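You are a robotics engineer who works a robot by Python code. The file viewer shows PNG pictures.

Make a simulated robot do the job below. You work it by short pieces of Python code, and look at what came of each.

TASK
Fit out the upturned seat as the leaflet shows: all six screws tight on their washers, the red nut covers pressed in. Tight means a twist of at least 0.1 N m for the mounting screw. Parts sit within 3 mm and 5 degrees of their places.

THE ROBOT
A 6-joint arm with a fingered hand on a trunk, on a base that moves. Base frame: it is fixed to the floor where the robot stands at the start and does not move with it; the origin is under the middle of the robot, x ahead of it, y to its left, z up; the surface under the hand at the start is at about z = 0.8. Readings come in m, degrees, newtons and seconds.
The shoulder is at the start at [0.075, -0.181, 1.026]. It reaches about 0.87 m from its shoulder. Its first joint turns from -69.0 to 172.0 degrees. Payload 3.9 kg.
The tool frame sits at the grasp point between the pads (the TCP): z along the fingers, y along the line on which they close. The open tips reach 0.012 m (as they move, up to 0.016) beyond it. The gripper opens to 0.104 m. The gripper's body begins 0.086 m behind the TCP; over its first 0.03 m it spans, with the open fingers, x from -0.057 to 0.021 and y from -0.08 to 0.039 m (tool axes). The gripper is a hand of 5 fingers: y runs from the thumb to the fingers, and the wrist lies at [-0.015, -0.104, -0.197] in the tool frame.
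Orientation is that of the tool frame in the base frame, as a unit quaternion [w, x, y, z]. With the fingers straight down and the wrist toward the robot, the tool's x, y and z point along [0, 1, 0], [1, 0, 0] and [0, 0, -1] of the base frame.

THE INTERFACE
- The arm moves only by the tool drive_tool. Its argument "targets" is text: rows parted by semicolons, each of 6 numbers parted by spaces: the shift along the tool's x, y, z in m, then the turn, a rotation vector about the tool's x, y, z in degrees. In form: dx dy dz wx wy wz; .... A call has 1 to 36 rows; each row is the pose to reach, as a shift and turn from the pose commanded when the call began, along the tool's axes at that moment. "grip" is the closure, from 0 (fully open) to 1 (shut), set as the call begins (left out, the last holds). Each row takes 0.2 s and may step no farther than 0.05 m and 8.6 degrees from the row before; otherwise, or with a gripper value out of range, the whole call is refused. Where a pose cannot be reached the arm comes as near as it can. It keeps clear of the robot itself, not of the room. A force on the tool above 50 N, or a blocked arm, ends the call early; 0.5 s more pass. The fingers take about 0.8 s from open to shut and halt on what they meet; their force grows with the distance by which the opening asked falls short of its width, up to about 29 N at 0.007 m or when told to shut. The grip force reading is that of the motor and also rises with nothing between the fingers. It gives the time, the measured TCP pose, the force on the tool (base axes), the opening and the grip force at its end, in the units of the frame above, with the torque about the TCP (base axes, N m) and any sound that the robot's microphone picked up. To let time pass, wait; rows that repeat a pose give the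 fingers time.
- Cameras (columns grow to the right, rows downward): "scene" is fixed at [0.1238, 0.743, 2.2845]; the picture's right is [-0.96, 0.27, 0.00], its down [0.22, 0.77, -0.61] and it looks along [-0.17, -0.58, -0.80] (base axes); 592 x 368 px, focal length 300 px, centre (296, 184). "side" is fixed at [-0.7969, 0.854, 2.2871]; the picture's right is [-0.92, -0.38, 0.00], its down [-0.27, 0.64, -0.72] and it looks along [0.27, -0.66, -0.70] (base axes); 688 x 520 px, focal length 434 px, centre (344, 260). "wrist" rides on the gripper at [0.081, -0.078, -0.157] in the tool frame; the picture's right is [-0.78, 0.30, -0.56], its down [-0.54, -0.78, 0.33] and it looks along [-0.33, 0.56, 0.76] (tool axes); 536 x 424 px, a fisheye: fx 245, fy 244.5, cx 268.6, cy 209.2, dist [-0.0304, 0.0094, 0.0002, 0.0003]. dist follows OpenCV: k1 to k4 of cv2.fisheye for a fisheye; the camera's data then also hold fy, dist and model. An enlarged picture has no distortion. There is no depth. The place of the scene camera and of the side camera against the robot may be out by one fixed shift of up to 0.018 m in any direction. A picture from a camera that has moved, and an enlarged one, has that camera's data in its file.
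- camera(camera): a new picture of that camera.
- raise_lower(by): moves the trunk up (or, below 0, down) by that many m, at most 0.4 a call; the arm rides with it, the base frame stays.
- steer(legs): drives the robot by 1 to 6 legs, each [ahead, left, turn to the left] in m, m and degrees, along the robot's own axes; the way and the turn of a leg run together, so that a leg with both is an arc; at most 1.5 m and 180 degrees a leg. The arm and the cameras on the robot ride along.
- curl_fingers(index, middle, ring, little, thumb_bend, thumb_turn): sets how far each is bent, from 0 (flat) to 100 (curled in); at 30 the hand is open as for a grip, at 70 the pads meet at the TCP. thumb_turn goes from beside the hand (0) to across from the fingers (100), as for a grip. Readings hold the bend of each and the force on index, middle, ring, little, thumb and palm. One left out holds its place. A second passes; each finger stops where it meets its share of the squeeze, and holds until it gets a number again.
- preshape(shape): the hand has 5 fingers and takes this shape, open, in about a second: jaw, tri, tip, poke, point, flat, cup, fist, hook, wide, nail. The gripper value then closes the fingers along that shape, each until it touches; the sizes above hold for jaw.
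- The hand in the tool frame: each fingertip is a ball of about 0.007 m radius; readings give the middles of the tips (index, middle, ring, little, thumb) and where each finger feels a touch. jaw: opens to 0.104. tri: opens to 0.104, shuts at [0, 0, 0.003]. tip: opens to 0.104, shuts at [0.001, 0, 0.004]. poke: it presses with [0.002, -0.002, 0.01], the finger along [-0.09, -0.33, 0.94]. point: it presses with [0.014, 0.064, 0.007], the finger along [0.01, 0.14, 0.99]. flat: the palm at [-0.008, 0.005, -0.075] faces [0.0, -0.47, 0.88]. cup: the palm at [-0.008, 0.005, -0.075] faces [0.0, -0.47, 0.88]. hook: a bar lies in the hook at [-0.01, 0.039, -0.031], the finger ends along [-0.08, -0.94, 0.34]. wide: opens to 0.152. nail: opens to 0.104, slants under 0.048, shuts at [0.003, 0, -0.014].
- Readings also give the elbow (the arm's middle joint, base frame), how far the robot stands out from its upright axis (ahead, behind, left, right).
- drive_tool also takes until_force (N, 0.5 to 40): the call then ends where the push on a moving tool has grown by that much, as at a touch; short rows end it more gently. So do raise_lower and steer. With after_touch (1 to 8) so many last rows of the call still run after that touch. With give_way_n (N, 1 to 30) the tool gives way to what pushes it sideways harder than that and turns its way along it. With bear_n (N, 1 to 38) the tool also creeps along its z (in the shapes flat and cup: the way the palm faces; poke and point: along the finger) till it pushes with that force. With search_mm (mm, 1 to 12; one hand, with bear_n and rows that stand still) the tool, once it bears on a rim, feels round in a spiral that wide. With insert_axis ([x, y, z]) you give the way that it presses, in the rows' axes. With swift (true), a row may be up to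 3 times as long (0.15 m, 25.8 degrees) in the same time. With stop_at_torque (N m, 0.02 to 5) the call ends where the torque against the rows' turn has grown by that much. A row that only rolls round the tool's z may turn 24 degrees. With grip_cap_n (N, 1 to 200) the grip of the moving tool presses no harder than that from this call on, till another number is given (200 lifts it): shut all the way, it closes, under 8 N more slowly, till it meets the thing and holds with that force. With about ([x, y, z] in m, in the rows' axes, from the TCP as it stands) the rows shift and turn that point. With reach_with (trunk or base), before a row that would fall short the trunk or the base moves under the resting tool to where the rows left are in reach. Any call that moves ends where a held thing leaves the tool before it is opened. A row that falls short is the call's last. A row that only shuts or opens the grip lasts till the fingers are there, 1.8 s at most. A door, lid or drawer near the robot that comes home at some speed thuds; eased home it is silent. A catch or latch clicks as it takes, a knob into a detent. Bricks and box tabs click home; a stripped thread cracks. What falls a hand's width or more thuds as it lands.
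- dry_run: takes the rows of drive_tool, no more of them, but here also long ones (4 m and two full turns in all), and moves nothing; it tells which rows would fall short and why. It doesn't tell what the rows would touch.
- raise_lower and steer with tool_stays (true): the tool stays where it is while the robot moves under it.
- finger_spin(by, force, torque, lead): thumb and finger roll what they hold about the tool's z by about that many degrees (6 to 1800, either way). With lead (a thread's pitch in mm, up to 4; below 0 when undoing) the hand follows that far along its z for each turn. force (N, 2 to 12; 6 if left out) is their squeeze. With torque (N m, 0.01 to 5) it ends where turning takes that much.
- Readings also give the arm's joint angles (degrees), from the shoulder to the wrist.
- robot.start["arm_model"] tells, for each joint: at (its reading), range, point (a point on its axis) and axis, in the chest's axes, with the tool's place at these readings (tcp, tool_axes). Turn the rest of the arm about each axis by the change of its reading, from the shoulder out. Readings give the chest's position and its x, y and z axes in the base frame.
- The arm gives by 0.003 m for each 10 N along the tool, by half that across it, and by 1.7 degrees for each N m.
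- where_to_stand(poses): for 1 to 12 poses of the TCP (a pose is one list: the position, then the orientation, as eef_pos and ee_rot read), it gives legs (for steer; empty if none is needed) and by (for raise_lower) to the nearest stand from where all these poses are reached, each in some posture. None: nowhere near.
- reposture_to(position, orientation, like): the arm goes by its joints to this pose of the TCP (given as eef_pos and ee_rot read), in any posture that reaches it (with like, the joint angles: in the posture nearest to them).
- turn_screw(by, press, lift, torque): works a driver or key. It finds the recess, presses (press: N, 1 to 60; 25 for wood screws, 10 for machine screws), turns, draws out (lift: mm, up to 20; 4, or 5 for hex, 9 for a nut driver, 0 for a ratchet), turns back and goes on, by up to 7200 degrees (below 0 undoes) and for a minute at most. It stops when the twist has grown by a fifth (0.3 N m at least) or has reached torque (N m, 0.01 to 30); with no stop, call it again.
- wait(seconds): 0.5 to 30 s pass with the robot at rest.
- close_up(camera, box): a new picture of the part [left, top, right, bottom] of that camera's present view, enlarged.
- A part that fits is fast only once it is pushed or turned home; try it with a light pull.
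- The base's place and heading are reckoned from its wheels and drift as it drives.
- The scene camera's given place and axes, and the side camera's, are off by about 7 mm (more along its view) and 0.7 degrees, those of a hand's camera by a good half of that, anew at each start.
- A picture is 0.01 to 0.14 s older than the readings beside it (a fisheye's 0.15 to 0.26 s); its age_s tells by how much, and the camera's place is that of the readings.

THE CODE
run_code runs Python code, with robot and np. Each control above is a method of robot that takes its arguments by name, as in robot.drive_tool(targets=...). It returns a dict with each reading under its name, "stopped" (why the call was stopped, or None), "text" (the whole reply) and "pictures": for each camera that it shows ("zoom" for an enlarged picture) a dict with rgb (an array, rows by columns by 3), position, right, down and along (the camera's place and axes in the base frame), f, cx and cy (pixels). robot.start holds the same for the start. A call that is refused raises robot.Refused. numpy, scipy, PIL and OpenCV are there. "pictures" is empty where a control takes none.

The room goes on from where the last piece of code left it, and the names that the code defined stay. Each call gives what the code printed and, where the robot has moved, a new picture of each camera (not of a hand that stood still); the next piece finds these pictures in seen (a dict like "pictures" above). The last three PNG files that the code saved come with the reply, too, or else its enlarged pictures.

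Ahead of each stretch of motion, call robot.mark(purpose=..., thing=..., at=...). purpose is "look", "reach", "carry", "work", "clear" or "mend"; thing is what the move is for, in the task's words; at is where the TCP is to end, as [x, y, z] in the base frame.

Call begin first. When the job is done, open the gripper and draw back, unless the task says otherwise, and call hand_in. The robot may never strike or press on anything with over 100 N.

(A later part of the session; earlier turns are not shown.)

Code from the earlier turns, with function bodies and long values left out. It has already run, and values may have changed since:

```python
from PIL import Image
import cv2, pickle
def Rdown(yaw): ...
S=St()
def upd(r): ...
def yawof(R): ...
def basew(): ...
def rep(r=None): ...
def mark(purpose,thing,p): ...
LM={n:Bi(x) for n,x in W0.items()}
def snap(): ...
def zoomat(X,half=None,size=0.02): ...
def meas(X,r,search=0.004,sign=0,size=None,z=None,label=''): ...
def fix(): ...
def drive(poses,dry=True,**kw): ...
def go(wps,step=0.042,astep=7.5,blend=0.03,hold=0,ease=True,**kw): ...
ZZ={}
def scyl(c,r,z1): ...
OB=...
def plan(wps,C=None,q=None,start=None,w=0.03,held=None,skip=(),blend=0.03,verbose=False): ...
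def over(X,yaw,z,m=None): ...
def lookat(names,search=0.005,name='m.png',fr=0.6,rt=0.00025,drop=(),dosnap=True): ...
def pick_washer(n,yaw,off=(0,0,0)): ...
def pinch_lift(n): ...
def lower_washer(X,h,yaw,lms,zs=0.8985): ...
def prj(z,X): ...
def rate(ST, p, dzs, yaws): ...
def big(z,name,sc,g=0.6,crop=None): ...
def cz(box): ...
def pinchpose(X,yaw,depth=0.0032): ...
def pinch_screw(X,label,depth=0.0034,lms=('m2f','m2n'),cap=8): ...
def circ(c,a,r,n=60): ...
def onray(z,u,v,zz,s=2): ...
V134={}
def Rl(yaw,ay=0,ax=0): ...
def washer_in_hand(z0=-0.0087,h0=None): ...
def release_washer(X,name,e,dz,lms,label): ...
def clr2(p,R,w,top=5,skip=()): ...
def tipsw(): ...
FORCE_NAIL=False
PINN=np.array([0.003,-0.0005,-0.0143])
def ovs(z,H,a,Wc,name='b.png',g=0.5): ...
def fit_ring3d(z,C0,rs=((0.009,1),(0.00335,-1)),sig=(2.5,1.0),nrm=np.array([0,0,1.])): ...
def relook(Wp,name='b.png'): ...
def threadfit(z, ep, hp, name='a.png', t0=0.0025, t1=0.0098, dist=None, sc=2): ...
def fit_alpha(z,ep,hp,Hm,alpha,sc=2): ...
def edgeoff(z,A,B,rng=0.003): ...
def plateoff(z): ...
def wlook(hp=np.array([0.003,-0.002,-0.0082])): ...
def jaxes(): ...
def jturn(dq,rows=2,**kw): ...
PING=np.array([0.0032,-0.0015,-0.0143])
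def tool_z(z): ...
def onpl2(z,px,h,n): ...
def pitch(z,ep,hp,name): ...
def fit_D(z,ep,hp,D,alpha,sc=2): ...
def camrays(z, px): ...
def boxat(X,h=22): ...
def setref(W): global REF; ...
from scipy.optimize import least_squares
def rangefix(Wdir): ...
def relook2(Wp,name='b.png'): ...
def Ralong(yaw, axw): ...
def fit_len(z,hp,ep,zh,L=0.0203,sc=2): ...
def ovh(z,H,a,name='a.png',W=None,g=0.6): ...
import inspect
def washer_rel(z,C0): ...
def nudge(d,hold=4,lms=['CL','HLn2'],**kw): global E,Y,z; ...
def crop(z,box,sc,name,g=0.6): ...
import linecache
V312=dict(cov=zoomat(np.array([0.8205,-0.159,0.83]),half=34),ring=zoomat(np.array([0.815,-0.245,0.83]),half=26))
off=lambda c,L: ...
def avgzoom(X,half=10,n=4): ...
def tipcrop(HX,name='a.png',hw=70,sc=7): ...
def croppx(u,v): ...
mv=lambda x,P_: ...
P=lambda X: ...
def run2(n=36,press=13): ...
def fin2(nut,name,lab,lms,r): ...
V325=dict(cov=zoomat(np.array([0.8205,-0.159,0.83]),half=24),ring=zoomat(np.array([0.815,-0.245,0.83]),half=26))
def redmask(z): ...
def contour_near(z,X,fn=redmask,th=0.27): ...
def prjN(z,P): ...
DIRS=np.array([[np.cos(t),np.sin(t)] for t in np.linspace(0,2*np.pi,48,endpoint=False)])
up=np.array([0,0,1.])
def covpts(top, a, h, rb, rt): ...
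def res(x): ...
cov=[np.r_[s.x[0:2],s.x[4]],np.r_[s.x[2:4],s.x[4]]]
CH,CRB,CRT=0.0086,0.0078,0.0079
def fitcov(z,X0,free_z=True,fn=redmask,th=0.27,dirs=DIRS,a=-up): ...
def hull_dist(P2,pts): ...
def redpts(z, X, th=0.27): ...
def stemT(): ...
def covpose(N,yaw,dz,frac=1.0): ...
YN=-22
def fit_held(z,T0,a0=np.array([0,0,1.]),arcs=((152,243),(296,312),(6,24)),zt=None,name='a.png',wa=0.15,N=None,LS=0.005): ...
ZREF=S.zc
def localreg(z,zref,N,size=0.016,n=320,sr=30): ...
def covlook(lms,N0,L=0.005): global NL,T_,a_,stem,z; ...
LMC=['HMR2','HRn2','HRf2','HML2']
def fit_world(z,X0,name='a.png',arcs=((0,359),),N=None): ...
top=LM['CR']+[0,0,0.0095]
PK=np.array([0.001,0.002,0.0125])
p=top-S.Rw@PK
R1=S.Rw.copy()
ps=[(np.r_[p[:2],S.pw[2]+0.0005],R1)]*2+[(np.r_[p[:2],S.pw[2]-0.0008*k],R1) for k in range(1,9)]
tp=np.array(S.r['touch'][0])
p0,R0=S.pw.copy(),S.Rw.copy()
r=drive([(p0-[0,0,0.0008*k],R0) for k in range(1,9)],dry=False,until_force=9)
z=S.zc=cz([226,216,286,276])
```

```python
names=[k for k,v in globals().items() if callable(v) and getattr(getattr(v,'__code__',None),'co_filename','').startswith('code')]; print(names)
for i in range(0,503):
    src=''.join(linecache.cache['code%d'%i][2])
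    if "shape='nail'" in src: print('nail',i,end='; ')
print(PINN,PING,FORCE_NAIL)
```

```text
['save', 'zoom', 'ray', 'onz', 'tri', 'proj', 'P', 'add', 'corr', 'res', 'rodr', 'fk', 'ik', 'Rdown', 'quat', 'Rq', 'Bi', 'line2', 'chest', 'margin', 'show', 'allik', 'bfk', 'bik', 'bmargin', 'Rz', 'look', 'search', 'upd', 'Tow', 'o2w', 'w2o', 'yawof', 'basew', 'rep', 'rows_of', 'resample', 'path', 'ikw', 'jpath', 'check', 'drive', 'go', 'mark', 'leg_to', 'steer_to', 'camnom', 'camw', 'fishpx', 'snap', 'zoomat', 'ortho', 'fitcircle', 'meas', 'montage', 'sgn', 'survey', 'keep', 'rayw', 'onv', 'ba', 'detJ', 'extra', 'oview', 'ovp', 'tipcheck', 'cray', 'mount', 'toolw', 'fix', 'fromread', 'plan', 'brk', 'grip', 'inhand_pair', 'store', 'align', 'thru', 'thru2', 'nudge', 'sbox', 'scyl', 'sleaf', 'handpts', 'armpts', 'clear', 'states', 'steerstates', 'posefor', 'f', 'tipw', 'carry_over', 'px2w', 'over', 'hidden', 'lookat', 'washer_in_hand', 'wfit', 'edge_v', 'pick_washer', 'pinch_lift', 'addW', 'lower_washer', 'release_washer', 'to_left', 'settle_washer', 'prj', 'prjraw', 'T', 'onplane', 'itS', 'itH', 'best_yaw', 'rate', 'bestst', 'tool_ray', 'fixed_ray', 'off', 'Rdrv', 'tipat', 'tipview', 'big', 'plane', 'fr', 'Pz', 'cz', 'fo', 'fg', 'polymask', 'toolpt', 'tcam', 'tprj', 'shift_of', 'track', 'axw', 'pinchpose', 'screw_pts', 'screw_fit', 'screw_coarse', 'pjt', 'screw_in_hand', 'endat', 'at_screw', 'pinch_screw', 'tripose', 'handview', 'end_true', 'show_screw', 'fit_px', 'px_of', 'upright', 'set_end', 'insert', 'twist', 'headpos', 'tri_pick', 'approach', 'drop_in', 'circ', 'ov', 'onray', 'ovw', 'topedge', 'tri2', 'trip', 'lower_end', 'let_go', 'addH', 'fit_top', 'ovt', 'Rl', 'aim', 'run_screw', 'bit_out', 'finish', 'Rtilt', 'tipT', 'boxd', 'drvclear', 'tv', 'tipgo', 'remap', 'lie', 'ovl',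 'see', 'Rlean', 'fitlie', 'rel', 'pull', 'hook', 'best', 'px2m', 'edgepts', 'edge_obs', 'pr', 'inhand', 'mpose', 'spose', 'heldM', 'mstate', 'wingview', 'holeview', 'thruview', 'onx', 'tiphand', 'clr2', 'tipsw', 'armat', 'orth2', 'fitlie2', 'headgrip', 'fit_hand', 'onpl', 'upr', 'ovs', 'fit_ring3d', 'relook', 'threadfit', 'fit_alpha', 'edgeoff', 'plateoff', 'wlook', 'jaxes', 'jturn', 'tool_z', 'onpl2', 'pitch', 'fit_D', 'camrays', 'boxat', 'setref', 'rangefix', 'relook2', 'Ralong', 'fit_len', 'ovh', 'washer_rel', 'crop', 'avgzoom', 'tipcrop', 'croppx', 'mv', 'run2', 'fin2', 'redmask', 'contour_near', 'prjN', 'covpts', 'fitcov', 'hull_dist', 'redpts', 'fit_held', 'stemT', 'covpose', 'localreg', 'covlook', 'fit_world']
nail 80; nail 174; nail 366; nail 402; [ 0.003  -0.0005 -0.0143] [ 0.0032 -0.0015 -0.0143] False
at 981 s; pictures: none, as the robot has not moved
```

```python
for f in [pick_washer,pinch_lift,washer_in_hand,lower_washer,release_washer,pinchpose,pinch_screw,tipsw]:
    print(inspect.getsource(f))
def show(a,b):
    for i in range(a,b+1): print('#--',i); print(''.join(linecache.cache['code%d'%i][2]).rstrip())
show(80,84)
```

```text
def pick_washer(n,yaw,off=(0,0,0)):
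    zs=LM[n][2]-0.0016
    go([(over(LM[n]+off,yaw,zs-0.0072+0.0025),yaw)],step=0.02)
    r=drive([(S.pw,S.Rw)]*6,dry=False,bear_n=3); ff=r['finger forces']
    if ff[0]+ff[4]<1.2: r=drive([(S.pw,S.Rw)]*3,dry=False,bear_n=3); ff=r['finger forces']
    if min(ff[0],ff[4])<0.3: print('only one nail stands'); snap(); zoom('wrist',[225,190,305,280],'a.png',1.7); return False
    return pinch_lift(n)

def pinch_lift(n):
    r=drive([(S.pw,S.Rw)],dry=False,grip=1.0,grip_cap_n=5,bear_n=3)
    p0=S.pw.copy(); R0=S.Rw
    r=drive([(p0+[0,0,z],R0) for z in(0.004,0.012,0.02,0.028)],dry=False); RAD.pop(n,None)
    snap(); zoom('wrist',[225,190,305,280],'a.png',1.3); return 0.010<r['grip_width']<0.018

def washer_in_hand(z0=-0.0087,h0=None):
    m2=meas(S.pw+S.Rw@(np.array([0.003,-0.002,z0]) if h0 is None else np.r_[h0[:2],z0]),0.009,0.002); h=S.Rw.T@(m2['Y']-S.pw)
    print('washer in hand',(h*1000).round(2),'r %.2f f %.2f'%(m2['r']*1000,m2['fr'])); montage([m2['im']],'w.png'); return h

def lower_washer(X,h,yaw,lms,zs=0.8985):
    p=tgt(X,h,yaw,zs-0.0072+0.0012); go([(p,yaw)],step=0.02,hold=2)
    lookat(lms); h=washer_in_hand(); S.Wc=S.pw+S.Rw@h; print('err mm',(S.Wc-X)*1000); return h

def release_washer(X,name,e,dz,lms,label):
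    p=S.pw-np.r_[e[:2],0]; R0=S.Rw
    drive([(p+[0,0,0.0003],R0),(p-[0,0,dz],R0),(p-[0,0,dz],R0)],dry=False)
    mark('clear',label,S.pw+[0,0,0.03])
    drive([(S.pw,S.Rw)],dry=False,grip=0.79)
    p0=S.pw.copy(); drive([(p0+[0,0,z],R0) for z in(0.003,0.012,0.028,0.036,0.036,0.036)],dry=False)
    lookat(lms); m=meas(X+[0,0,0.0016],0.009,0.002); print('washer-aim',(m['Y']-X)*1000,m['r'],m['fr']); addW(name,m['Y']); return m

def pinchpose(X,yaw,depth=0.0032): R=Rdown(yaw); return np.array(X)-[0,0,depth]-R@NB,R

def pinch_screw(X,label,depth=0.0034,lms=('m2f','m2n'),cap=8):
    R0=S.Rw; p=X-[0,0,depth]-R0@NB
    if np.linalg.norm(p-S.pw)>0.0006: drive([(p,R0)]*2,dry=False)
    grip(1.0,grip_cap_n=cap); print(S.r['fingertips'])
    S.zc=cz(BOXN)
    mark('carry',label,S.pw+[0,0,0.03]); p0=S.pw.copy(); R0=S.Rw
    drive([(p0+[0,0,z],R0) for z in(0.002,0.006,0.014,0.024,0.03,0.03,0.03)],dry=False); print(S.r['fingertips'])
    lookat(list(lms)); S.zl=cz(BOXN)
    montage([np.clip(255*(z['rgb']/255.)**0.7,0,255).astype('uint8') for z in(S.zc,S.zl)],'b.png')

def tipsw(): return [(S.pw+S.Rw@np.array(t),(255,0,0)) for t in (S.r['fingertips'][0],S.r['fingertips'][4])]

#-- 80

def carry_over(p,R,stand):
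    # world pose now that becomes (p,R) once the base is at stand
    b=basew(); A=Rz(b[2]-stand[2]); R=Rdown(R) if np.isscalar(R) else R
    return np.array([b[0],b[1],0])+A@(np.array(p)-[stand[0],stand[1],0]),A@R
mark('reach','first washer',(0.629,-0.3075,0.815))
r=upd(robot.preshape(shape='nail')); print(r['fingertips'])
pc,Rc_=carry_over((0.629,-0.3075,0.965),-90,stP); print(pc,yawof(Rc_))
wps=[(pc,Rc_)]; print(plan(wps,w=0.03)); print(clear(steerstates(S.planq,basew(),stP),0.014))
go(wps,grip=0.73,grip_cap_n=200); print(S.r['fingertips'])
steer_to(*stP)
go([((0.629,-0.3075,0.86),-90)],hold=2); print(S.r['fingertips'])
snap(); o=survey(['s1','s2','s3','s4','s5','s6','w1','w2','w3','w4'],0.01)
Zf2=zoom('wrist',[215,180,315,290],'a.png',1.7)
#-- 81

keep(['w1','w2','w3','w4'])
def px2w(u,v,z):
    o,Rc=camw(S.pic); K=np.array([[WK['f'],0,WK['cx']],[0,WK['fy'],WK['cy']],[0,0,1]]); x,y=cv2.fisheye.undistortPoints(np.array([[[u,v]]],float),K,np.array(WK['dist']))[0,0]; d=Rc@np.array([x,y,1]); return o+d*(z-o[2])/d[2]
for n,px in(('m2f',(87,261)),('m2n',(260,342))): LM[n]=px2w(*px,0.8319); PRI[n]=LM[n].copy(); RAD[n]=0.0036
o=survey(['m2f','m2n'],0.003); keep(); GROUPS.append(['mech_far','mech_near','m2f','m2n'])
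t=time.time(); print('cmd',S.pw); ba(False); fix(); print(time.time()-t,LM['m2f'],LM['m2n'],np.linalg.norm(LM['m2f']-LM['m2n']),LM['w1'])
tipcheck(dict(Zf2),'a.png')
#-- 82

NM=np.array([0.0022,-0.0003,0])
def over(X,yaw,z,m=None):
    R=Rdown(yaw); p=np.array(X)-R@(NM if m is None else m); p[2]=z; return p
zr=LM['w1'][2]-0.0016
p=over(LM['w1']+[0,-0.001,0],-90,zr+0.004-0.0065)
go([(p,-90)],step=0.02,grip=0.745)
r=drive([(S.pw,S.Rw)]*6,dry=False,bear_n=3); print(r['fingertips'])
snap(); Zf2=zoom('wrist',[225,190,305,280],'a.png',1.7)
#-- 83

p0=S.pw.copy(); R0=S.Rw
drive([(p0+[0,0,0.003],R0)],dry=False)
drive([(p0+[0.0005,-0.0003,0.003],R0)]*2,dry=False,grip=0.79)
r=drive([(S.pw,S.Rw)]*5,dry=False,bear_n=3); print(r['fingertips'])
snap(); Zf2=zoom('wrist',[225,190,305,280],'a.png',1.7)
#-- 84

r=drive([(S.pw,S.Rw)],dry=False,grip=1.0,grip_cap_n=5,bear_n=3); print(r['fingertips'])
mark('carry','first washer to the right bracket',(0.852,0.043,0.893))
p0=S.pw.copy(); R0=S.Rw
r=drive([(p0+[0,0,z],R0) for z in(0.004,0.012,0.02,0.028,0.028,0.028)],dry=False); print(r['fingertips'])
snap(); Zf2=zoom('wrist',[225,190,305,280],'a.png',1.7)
at 981 s; pictures: none, as the robot has not moved
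```

```python
FORCE_NAIL=True
OB['ring']=scyl((0.815,-0.245),0.030,0.839); OB.pop('cov1',None); OB['covR']=scyl(LM['CR'][:2],0.008,0.902)
for y in(-60,-50,-40,-30,-20):
    p=over(cov[1],y,0.8258-0.0072); print(y,clr2(p,Rdown(y),0.0135,5,('cov2','covh','table')),rate(np.array([basew()]),p,(0.05,0),[y])[0].round())
YC=-40; PG=over(cov[1],YC,0.8258-0.0072); RG=Rdown(YC)
wps=[(S.pw+[0,0,0.035],S.Rw),(np.array([0.62,0.02,0.965]),Rdown(-28)),(np.array([0.735,-0.11,0.96]),Rdown(-38)),(PG+[-0.012,0,0.06],RG),(PG+[-0.002,0,0.025],RG)]
print(plan(wps,w=0.0135)); q1=S.planq.copy()
print(plan([(PG,RG)],start=wps[-1],q=q1,w=0.0135,skip=('cov2','covh','table'))); q2=S.planq.copy()
for yq in(80,95):
    pe=over(LM['CL'],yq,0.8934-0.0072+0.018)
    for vias in ([((0.745,-0.10,0.965),-25),((0.70,0.10,0.975),15),((0.62,0.33,0.96),yq-20)],[((0.76,-0.10,0.97),-30),((0.72,0.10,0.99),10),((0.66,0.30,0.98),yq-30)]):
        w2=[(PG+[-0.005,0,0.05],RG)]+[(np.array(a),Rdown(b)) for a,b in vias]+[(pe+[0,0,0.012],Rdown(yq)),(pe-[0,0,0.018],Rdown(yq))]
        print(yq,plan(w2,start=(PG,RG),q=q2,w=0.008,skip=('cov2','covh','table','seat')))
```

```text
-60 ring 1.4(iDIP), driver 12.4(cam), leaf 13.7(iPIP), tubeR 37.5(cam), block 56.7(tMC) [-9.]
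-50 ring 2.7(mPIP), leaf 7.6(iPIP), tubeR 30.5(cam), driver 31.9(cam), rail 56.5(tIP) [16.]
-40 leaf 2.4(iPIP), ring 4.8(mPIP), tubeR 30.4(cam), rail 51.0(tIP), driver 51.6(cam) [20.]
-30 leaf -1.8(iPIP), ring 8.4(mPIP), tubeR 33.0(cam), rail 46.6(tIP), driver 70.8(cam) [20.]
-20 leaf -4.7(iPIP), ring 9.1(rPIP), tubeR 38.1(cam), rail 43.3(tIP), block 83.2(tMC) [19.]
n 12 margin 14 err 0.0001 elbow_z 1.01 maxdq 14 det -20..-8 q [ 17.  43.   0.  47.   8. -55.  67.]
    ring 0.003(tip@11), cov2 0.005(tip@11), covh 0.007(tip@11), leaf 0.015(tip@11)
n 1 margin 34 err 0.0000 elbow_z 1.11 maxdq 11 det -17..-13 q [ 23.  40.   0.  36.   4. -48.  65.]
    ring 0.003(tip@0), leaf 0.004(hand3@0), tubeR 0.023(arm6@0), driver 0.052(hand12@0)
80 n 21 margin 16 err 0.0002 elbow_z 1.03 maxdq 16 det -39..-7 q [ 28.  -7.   0.  76.  17. -76. -38.]
    ring 0.005(tip@0), leaf 0.016(tip@0), tubeR 0.024(tip@6), driver 0.053(hand12@0)
80 n 22 margin 16 err 0.0002 elbow_z 1.04 maxdq 15 det -39..-12 q [ 28.  -7.   0.  76.  17. -76. -38.]
    ring 0.005(tip@0), leaf 0.015(tip@0), tubeR 0.032(tip@6), driver 0.053(hand12@0)
95 n 23 margin 19 err 0.0002 elbow_z 1.03 maxdq 16 det -39..-7 q [ 33.  -4.   0.  71.  26. -81. -52.]
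    ring 0.005(tip@0), leaf 0.016(tip@0), tubeR 0.024(tip@6), driver 0.053(hand12@0)
95 n 24 margin 19 err 0.0002 elbow_z 1.05 maxdq 16 det -39..-12 q [ 33.  -4.   0.  71.  26. -81. -52.]
    ring 0.005(tip@0), leaf 0.015(tip@0), tubeR 0.032(tip@6), driver 0.053(hand12@0)
at 981 s; pictures: none, as the robot has not moved
```

```python
def bluemask(z):
    im=cv2.GaussianBlur(z['rgb'].astype('f4'),(0,0),0.8); return (im[...,2]-im[...,0])/(im[...,0]+im[...,2]+12)
RC0=np.array([0.815,-0.245,0.838])
ZR=[V134['ring'],V312['ring'],V325['ring']]+(ZZ['ring'] if isinstance(ZZ['ring'],list) else [ZZ['ring']])
ims=[cv2.resize(np.clip(255*(z['rgb']/255.)**0.6,0,255).astype('uint8'),(400,400)) for z in ZR]; print([z['view'] for z in ZR])
while len(ims)%3: ims.append(np.zeros((400,400,3),'uint8'))
Image.fromarray(np.vstack([np.hstack(ims[i:i+3]) for i in range(0,len(ims),3)])).save('a.png')
```

```text
[134, 312, 325, 10, 25, 71]
at 981 s; pictures: a.png
```

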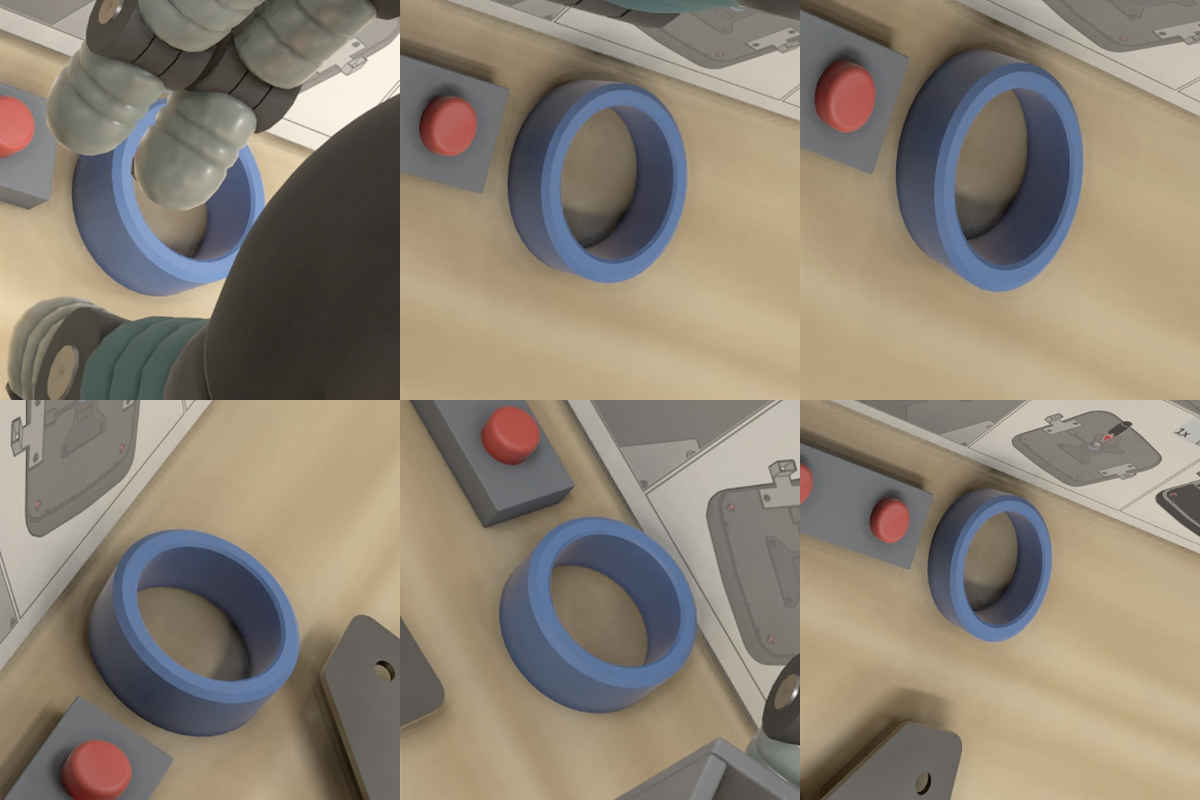

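```python
def ringpts(c,ax,h,ro,ch=0.0017):
    # c is the centre of the bottom face, ax points up
    return np.vstack([circ(c+ax*s,ax,r_,96) for s,r_ in((0,ro-ch*0.5),(ch*0.5,ro),(h-ch,ro),(h,ro-ch))])
def bluecont(z,X,th=0.0):
    f=cv2.resize(bluemask(z),None,fx=3,fy=3,interpolation=cv2.INTER_CUBIC); cs,hi=cv2.findContours((f>th).astype('uint8'),cv2.RETR_CCOMP,cv2.CHAIN_APPROX_NONE)
    q=(prj(z,X)+.5)*3-.5; k=[i for i,c in enumerate(cs) if hi[0][i][3]<0 and len(c)>300]; i=max(k,key=lambda i:cv2.pointPolygonTest(cs[i],(float(q[0]),float(q[1])),True))
    inn=[cs[j] for j in range(len(cs)) if hi[0][j][3]==i]; g=lambda c:(c[:,0].astype(float)+.5)/3-.5
    return g(cs[i]),(g(max(inn,key=len)) if inn else None)
ZU=ZR[1:]; CO=[bluecont(z,RC0,-0.02) for z in ZU]
def res(x):
    out=[]
    for k,(z,(co,ci)) in enumerate(zip(ZU,CO)):
        c=np.r_[x[:2],x[2]]; sh=x[6+2*k:8+2*k]
        out.append(((prjN(z,ringpts(c,up,x[3],x[4]))@DIRS.T).max(0)-(co@DIRS.T).max(0)+DIRS@sh)/0.7)
        pts=ci[::len(ci)//60][:60]-sh
        out.append(np.maximum(hull_dist(prjN(z,circ(c+up*0.0005,up,x[5],96)),pts),hull_dist(prjN(z,circ(c+up*(x[3]-0.0005),up,x[5],96)),pts))/0.7)
    out.append(x[6:]/2.5); out.append([(x[2]-0.8145)/0.0005]); return np.concatenate(out)
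s=least_squares(res,np.r_[0.815,-0.245,0.8145,0.022,0.029,0.022,np.zeros(2*len(ZU))],x_scale=[1e-3]*6+[1]*(2*len(ZU)),loss='soft_l1'); print(s.x[:6].round(5),s.x[6:].round(1),np.sqrt(np.mean(s.fun**2))*0.7)
RING=s.x[:6].copy()
```

```text
[ 0.8184 -0.2457  0.8114  0.0237  0.0282  0.0217] [-0.3  0.9  0.4 -0.6  2.7 -1.9  2.7 -9.1  1.1  1. ] 2.7398005288866454
at 981 s; pictures: none, as the robot has not moved
```

```python
def ringov(z,co,ci,x,sh=(0,0),size=400):
    v=cv2.resize(np.clip(255*(z['rgb']/255.)**0.6,0,255).astype('uint8'),None,fx=2,fy=2)
    dots=lambda Q,col:[cv2.circle(v,tuple(((q+.5)*2-.5).round().astype(int).tolist()),2,col,-1) for q in Q]
    dots(co[::12],(255,255,0)); dots(ci[::12],(255,255,0)); c=x[:3]
    for s_,r_ in((0.001,x[4]),(x[3]-0.0017,x[4]),(x[3],x[5])): dots(prjN(z,circ(c+up*s_,up,r_,48))+sh,(255,0,0))
    return cv2.resize(v,(size,size),interpolation=cv2.INTER_AREA)
ims=[ringov(z,*c,RING,s.x[6+2*k:8+2*k],530) for k,(z,c) in enumerate(zip(ZU,CO))]+[np.zeros((530,530,3),'uint8')]
Image.fromarray(np.vstack([np.hstack(ims[:3]),np.hstack(ims[3:])])).save('a.png')
```

```text
at 981 s; pictures: a.png
```

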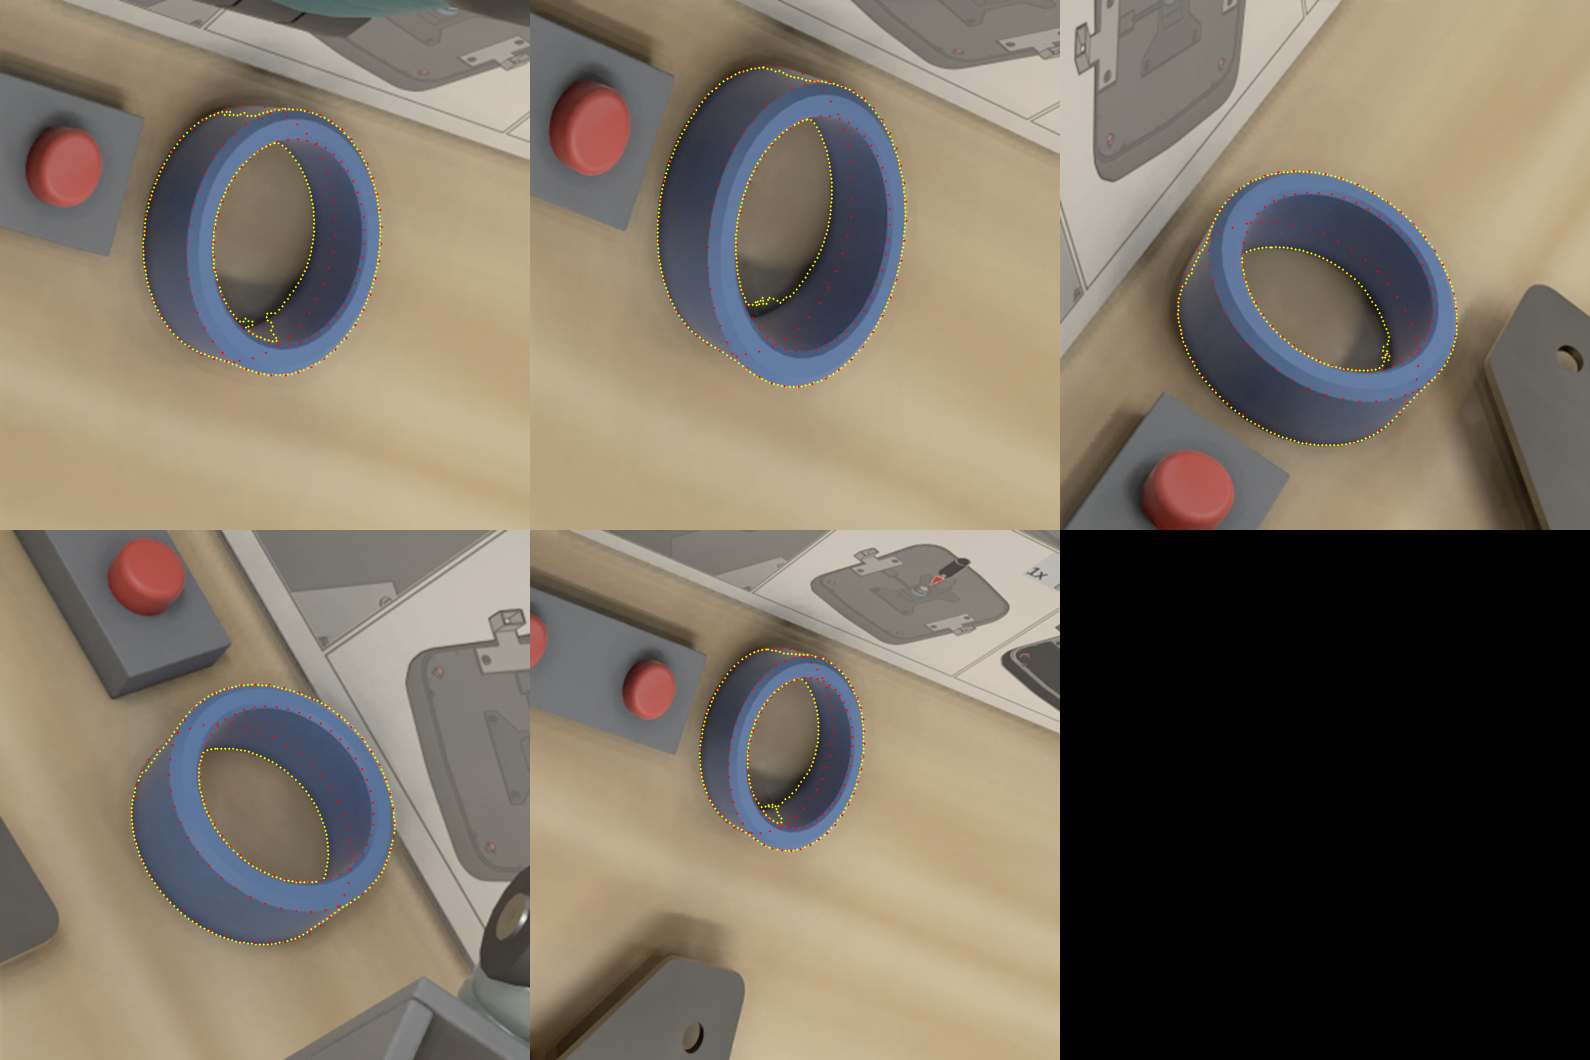

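```python
keepi=[0,1,4]; ZU=[ZR[1:][i] for i in keepi]; CO=[bluecont(z,RC0,-0.02) for z in ZU]
def res(x):
    out=[]
    for k,(z,(co,ci)) in enumerate(zip(ZU,CO)):
        c=np.r_[x[:2],0.8145]; sh=x[6+2*k:8+2*k]
        out.append(((prjN(z,ringpts(c,up,x[3],x[4]))@DIRS.T).max(0)-(co@DIRS.T).max(0)+DIRS@sh)/0.7)
        pts=ci[::len(ci)//60][:60]-sh
        out.append(np.maximum(hull_dist(prjN(z,circ(c+up*0.0005,up,x[5],96)),pts),hull_dist(prjN(z,circ(c+up*(x[3]-0.0005),up,x[5],96)),pts))/0.7)
    out.append(x[6:]/2.5); out.append([(x[2]-0.8145)/0.0005]); return np.concatenate(out)
s=least_squares(res,np.r_[0.818,-0.244,0.8145,0.022,0.028,0.022,np.zeros(2*len(ZU))],x_scale=[1e-3]*6+[1]*(2*len(ZU)),loss='cauchy'); print(s.x[:6].round(5),s.x[6:].round(1),np.median(np.abs(s.fun))*0.7)
RING=s.x[:6].copy(); OB['ring']=scyl(RING[:2],RING[4]-0.0005,RING[2]+RING[3])
def sleaf(P):
    a=np.array([0.8545,0.816]); d=np.array([0.99,1.10])-a; L=np.linalg.norm(d); d/=L; w=P[:,[0,2]]-a; t=np.clip(w@d,0,L)
    return np.hypot(np.linalg.norm(w-t[:,None]*d,axis=1),np.maximum(0,np.maximum(-0.51-P[:,1],P[:,1]+0.10)))
OB['leaf']=sleaf
for y in(-50,-45,-40,-35):
  for ay in(0,-6,6):
    R=Rl(y,ay); p=np.r_[cov[1][:2],0.8258]-R@np.array([0.0022,-0.0003,-0.0072]); print(y,ay,clr2(p,R,0.013,4,('cov2','covh','table')),rate(np.array([basew()]),p,(0.05,0),[R])[0].round())
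```

```text
[ 0.8184 -0.2438  0.8145  0.0229  0.028   0.0214] [ 0.3  1.3  0.1 -1.1  1.4  0.7] 0.45280501709294296
-50 0 ring 4.3(mPIP), leaf 10.9(iPIP), tubeR 30.1(cam), driver 32.2(cam) [16.]
-50 -6 ring 6.2(mPIP), leaf 8.3(iPIP), driver 19.9(cam), tubeR 21.1(cam) [-9.]
-50 6 ring 2.4(mPIP), leaf 13.3(iPIP), tubeR 41.5(cam), driver 45.2(cam) [22.]
-45 0 ring 5.0(mPIP), leaf 8.2(iPIP), tubeR 29.5(cam), driver 42.2(cam) [19.]
-45 -6 leaf 5.9(iPIP), ring 7.2(mPIP), tubeR 17.2(cam), driver 30.8(cam) [8.]
-45 6 ring 2.9(mPIP), leaf 10.5(iPIP), tubeR 42.3(cam), rail 52.2(tIP) [22.]
-40 0 leaf 5.8(iPIP), ring 6.1(mPIP), tubeR 30.1(cam), rail 51.0(tIP) [20.]
-40 -6 leaf 3.7(iPIP), ring 8.5(mPIP), tubeR 16.1(cam), driver 41.7(cam) [14.]
-40 6 ring 3.7(mPIP), leaf 7.9(iPIP), tubeR 43.5(cam), rail 49.7(tIP) [22.]
-35 0 leaf 3.7(iPIP), ring 7.5(mPIP), tubeR 31.1(cam), rail 48.6(tIP) [20.]
-35 -6 leaf 1.7(iPIP), ring 10.1(mPIP), tubeR 16.6(cam), rail 49.7(tIP) [17.]
-35 6 ring 4.9(mPIP), leaf 5.5(iPIP), tubeR 45.3(cam), rail 47.5(tIP) [21.]
at 981 s; pictures: none, as the robot has not moved
```

```python
YC=-44; PG=over(cov[1],YC,0.8258-0.0072); RG=Rdown(YC)
mark('clear','first red nut cover',S.pw+[0,0,0.035])
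go([(S.pw+[0,0,0.03],S.Rw)],step=0.014,hold=1)
lookat(LMC); z=ZP2=zoomat(LM['CR']+[0,0,0.005],half=20); big(z,'b.png',2,0.7)
for dz in(0,): T_,a_=fit_world(z,LM['CR']+[0,0,0.0086+dz],N=LM['CR'],name=None); print('   top-nut',((S.pw+S.Rw@T_-LM['CR'])*1000).round(2))
mark('reach','second red nut cover',PG)
r=upd(robot.preshape(shape='nail'))
wps=[(np.array([0.63,0.01,0.962]),Rdown(-32)),(np.array([0.735,-0.11,0.955]),Rdown(-42)),(PG+[-0.012,0,0.06],RG),(PG+[-0.001,0,0.026],RG)]
print(plan(wps,w=0.0135))
go(wps,step=0.036,blend=0.025,hold=4,grip=0.745,grip_cap_n=200)
lookat(['HRn2','HRf2']); z=S.zc=cz([226,216,286,276]) if False else zoomat(cov[1],half=30); big(z,'a.png',2,0.7); print(S.r['fingertips'])
```

```text
t 982.4 stopped: None | tcp [0.5795 0.0567 0.9434] yaw -22.0 z [-0. -0. -1.] F [-0.8, 0.2, -0.1] T [-0.01, 0.0, -0.01] w 0.0002 gf 0.0 ff [0.1, 0.0, 0.0, 0.0, 0.0, 0.0] q [ -7.  15.   0. 123. -19. -99.  60.] 
HMR2 [0.1 0.2] r4.35 f0.94 | HRn2 [ 0.3 -0.7] r4.35 f0.96 | HRf2 [ 0.9 -0.6] r4.32 f0.88 | 
used ['HMR2', 'HRn2', 'HRf2'] | cmd [0.5816 0.0553 0.9434]
dc [0.23 6.78 2.65 4.   7.1  2.93] sd [0.36 0.31 0.61 0.74 0.66 0.88] rms mm 0.05 tips [1.9 0.8 1. ] T [ 1.7 -4.7 -0.  -0.   0.  17.9]
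 view 337 dv [ 0.75 -0.35 -1.49  0.62 -1.15  0.44] rms 0.03 3
tool [0.5809 0.0565 0.9407] yaw -22.00 z [ 0.0002  0.0017 -1.    ] vs reading mm [ 1.3 -0.2 -2.6]
top [ 0.58  1.57 38.9 ] axis [ 0.044 -0.051  0.998] bottom [ 0.96  1.13 47.48] rms px 1.18 222 | world axis [-0.031  0.061 -0.998]
   bottom-nut [-0.34  0.04  0.02] stem end-nut [-0.5   0.35 -4.97]
   top-nut [-0.08 -0.49  8.6 ]
n 11 margin 13 err 0.0002 elbow_z 1.02 maxdq 14 det -21..-11 q [ 19.  42.   0.  45.   5. -57.  70.]
    cov2 0.019(tip@10), leaf 0.021(hand3@10), ring 0.023(tip@10), covh 0.026(tip@10)
t 987.6 stopped: None | tcp [ 0.8167 -0.1847  0.8486] yaw -43.8 z [-0.007 -0.007 -1.   ] F [-0.7, 0.0, 0.3] T [-0.02, 0.0, -0.02] w 0.0268 gf 0.1 ff [0.0, 0.0, 0.0, 0.0, 0.1, 0.1] q [ 16.  43.   0.  50.   6. -60.  71.] 
   > mean force: [0.08, 0.23, 0.09]

used [] | cmd [ 0.8182 -0.186   0.8446]
tool [ 0.8179 -0.1845  0.8467] yaw -43.76 z [-0.0053 -0.0052 -1.    ] vs reading mm [ 1.2  0.2 -1.9]
[[0.0013, 0.0208, -0.014], [-0.0091, -0.0039, -0.0464], [-0.0253, -0.0069, -0.055], [-0.0357, -0.0081, -0.0614], [0.002, -0.0206, -0.0144]]
at 988 s; pictures: scene, wrist, side, m.png, b.png, a.png
```

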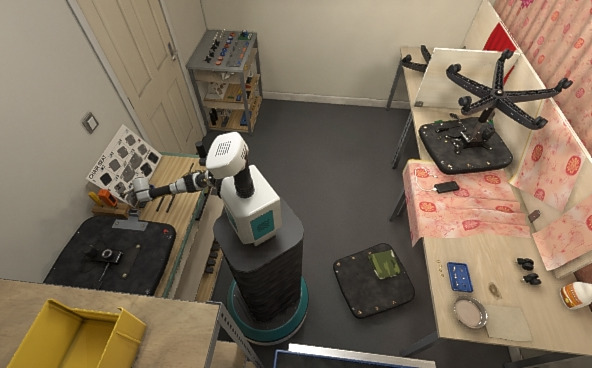

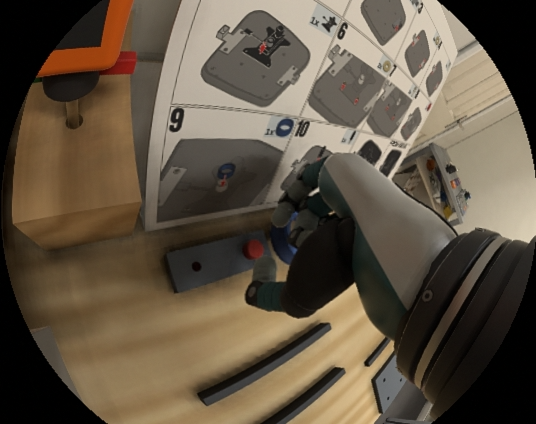

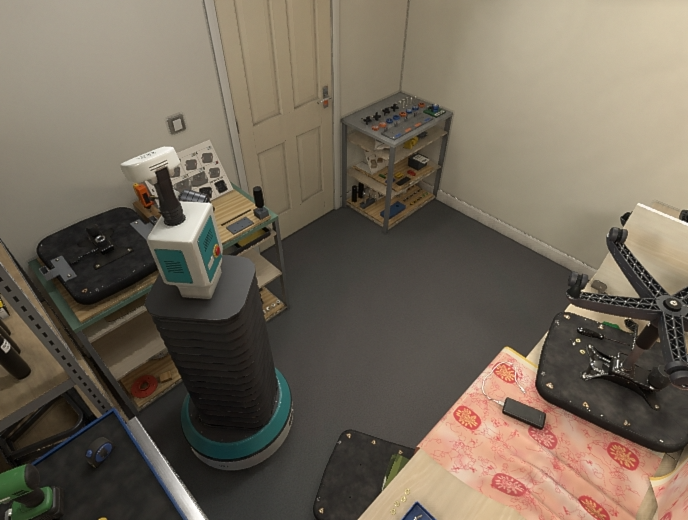

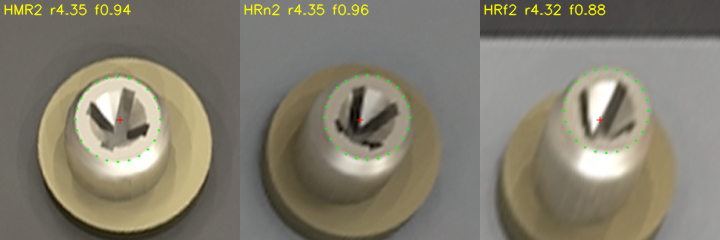

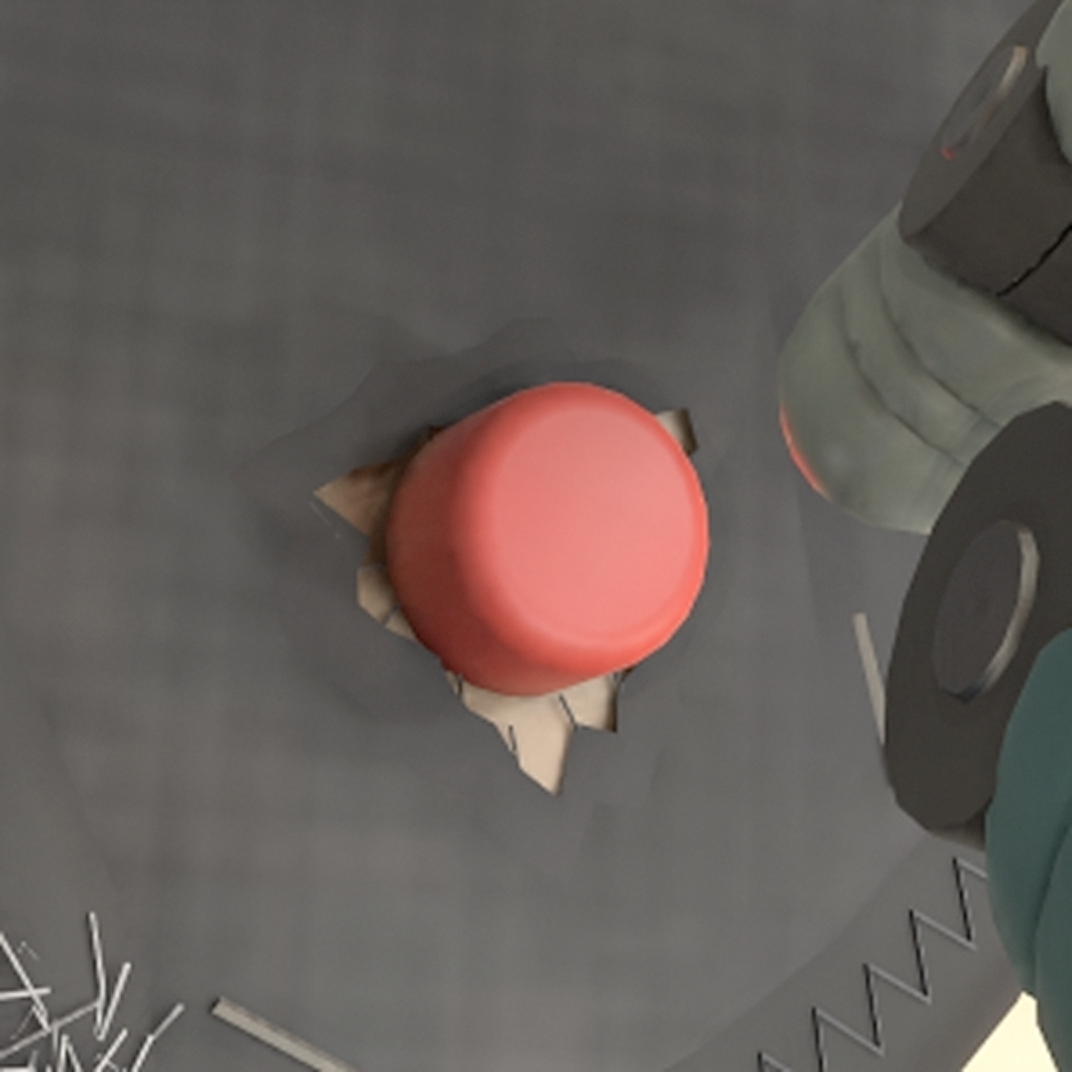

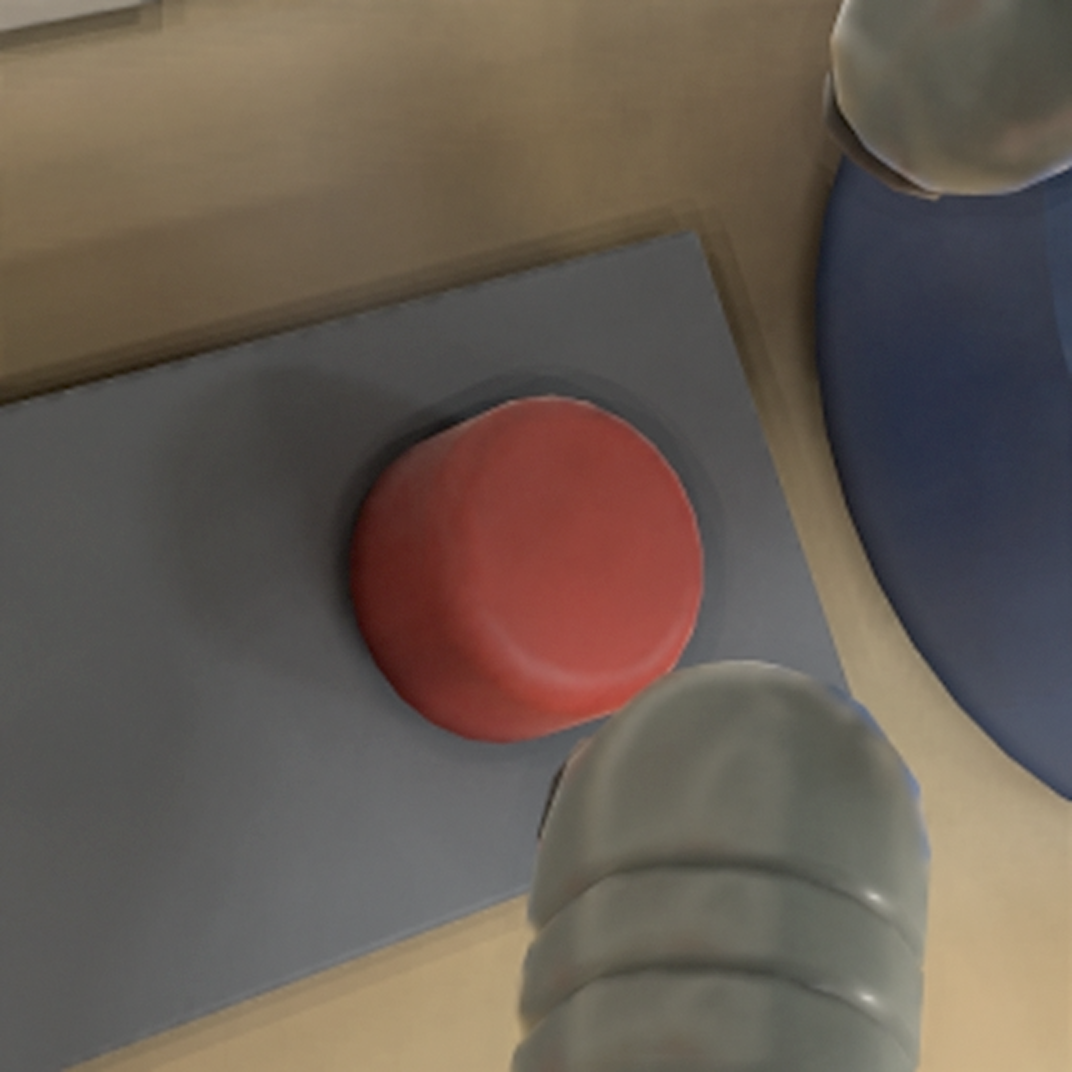

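```python
X1=fitcov(z,cov[1]); X2=fitcov(z,cov[1],False)
m=meas(np.r_[cov[0][:2],0.8258],0.00374,0.003); print('holder hole',((m['Y']-cov[0])*1000).round(2),m['r'],m['fr'])
c=onray(z,694,232,0.8258); print('corner',(c-[0.8343,-0.2028,0.8258])*1000)
T_,a_=fit_world(z,X2,name='b.png',arcs=((85,359),(0,30))); print(S.pw+S.Rw@(T_+a_*CH/2))
```

```text
cover [ 0.8184 -0.1839  0.8352] d mm [-1.7  -0.33  0.85] rms px 0.68
cover [ 0.8185 -0.1845  0.8344] d mm [-1.69 -0.9   0.  ] rms px 0.8
holder hole [-1.81 -0.89 -8.57] 0.0037809397382061465 0.7638888888888888
corner [-1.0979 -1.4528  0.    ]
top [ 0.64  0.53 12.29] axis [-0.013 -0.024  1.   ] bottom [ 0.52  0.33 20.88] rms px 1.11 191 | world axis [-0.032  0.002 -0.999]
[ 0.8185 -0.1845  0.8301]
at 988 s; pictures: b.png
```

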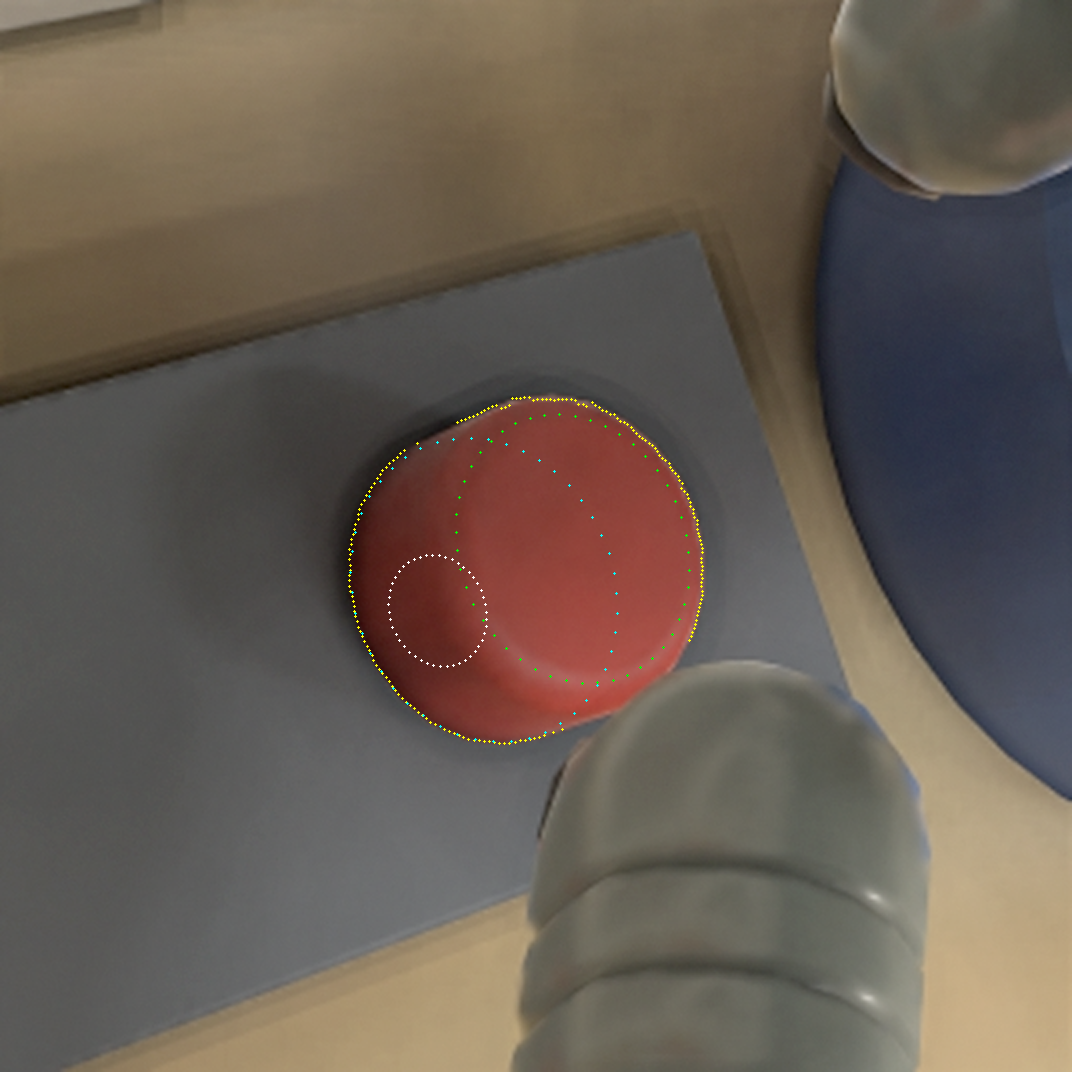

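```python
XC=X2.copy(); RG=S.Rw.copy(); RG=Rdown(yawof(S.Rw)); PG=over(XC,yawof(RG),0.8258-0.0072); print((PG-S.pw)*1000)
ps=[(PG+[0,0,dz],RG) for dz in(0.024,0.018,0.012,0.007,0.004,0.004,0.004,0.004)]
r=drive(ps); snap(); fix()
BOXC=[238,212,298,272]; z=S.zc=cz(BOXC); big(z,'a.png',2,0.7)
X3=fitcov(z,XC,False); print('in tool',(S.Rw.T@(X3-S.pw)*1000).round(2),S.r['fingertips'])
```

```text
[ -0.3636  -2.3639 -28.0598]
t 989.2 stopped: None | tcp [ 0.8178 -0.1873  0.8236] yaw -43.8 z [ 0.002  0.004 -1.   ] F [0.6, 0.2, 0.4] T [0.0, -0.03, 0.02] w 0.0268 gf 0.1 ff [0.1, 0.0, 0.0, 0.1, 0.0, 0.0] q [ 19.  41.   0.  42.   4. -54.  71.] 
   > mean force: [-0.15, 0.03, 0.06]
tool [ 0.8188 -0.1892  0.8219] yaw -43.79 z [ 0.0019  0.0042 -1.    ] vs reading mm [ 1.  -1.9 -1.7]
cover [ 0.8204 -0.1843  0.8344] d mm [1.92 0.17 0.  ] rms px 0.83
in tool [  4.72  -2.26 -12.45] [[0.0013, 0.0208, -0.014], [-0.0091, -0.0039, -0.0464], [-0.0253, -0.0069, -0.055], [-0.0357, -0.0081, -0.0614], [0.002, -0.0206, -0.0144]]
at 989 s; pictures: scene, wrist, side, a.png
```

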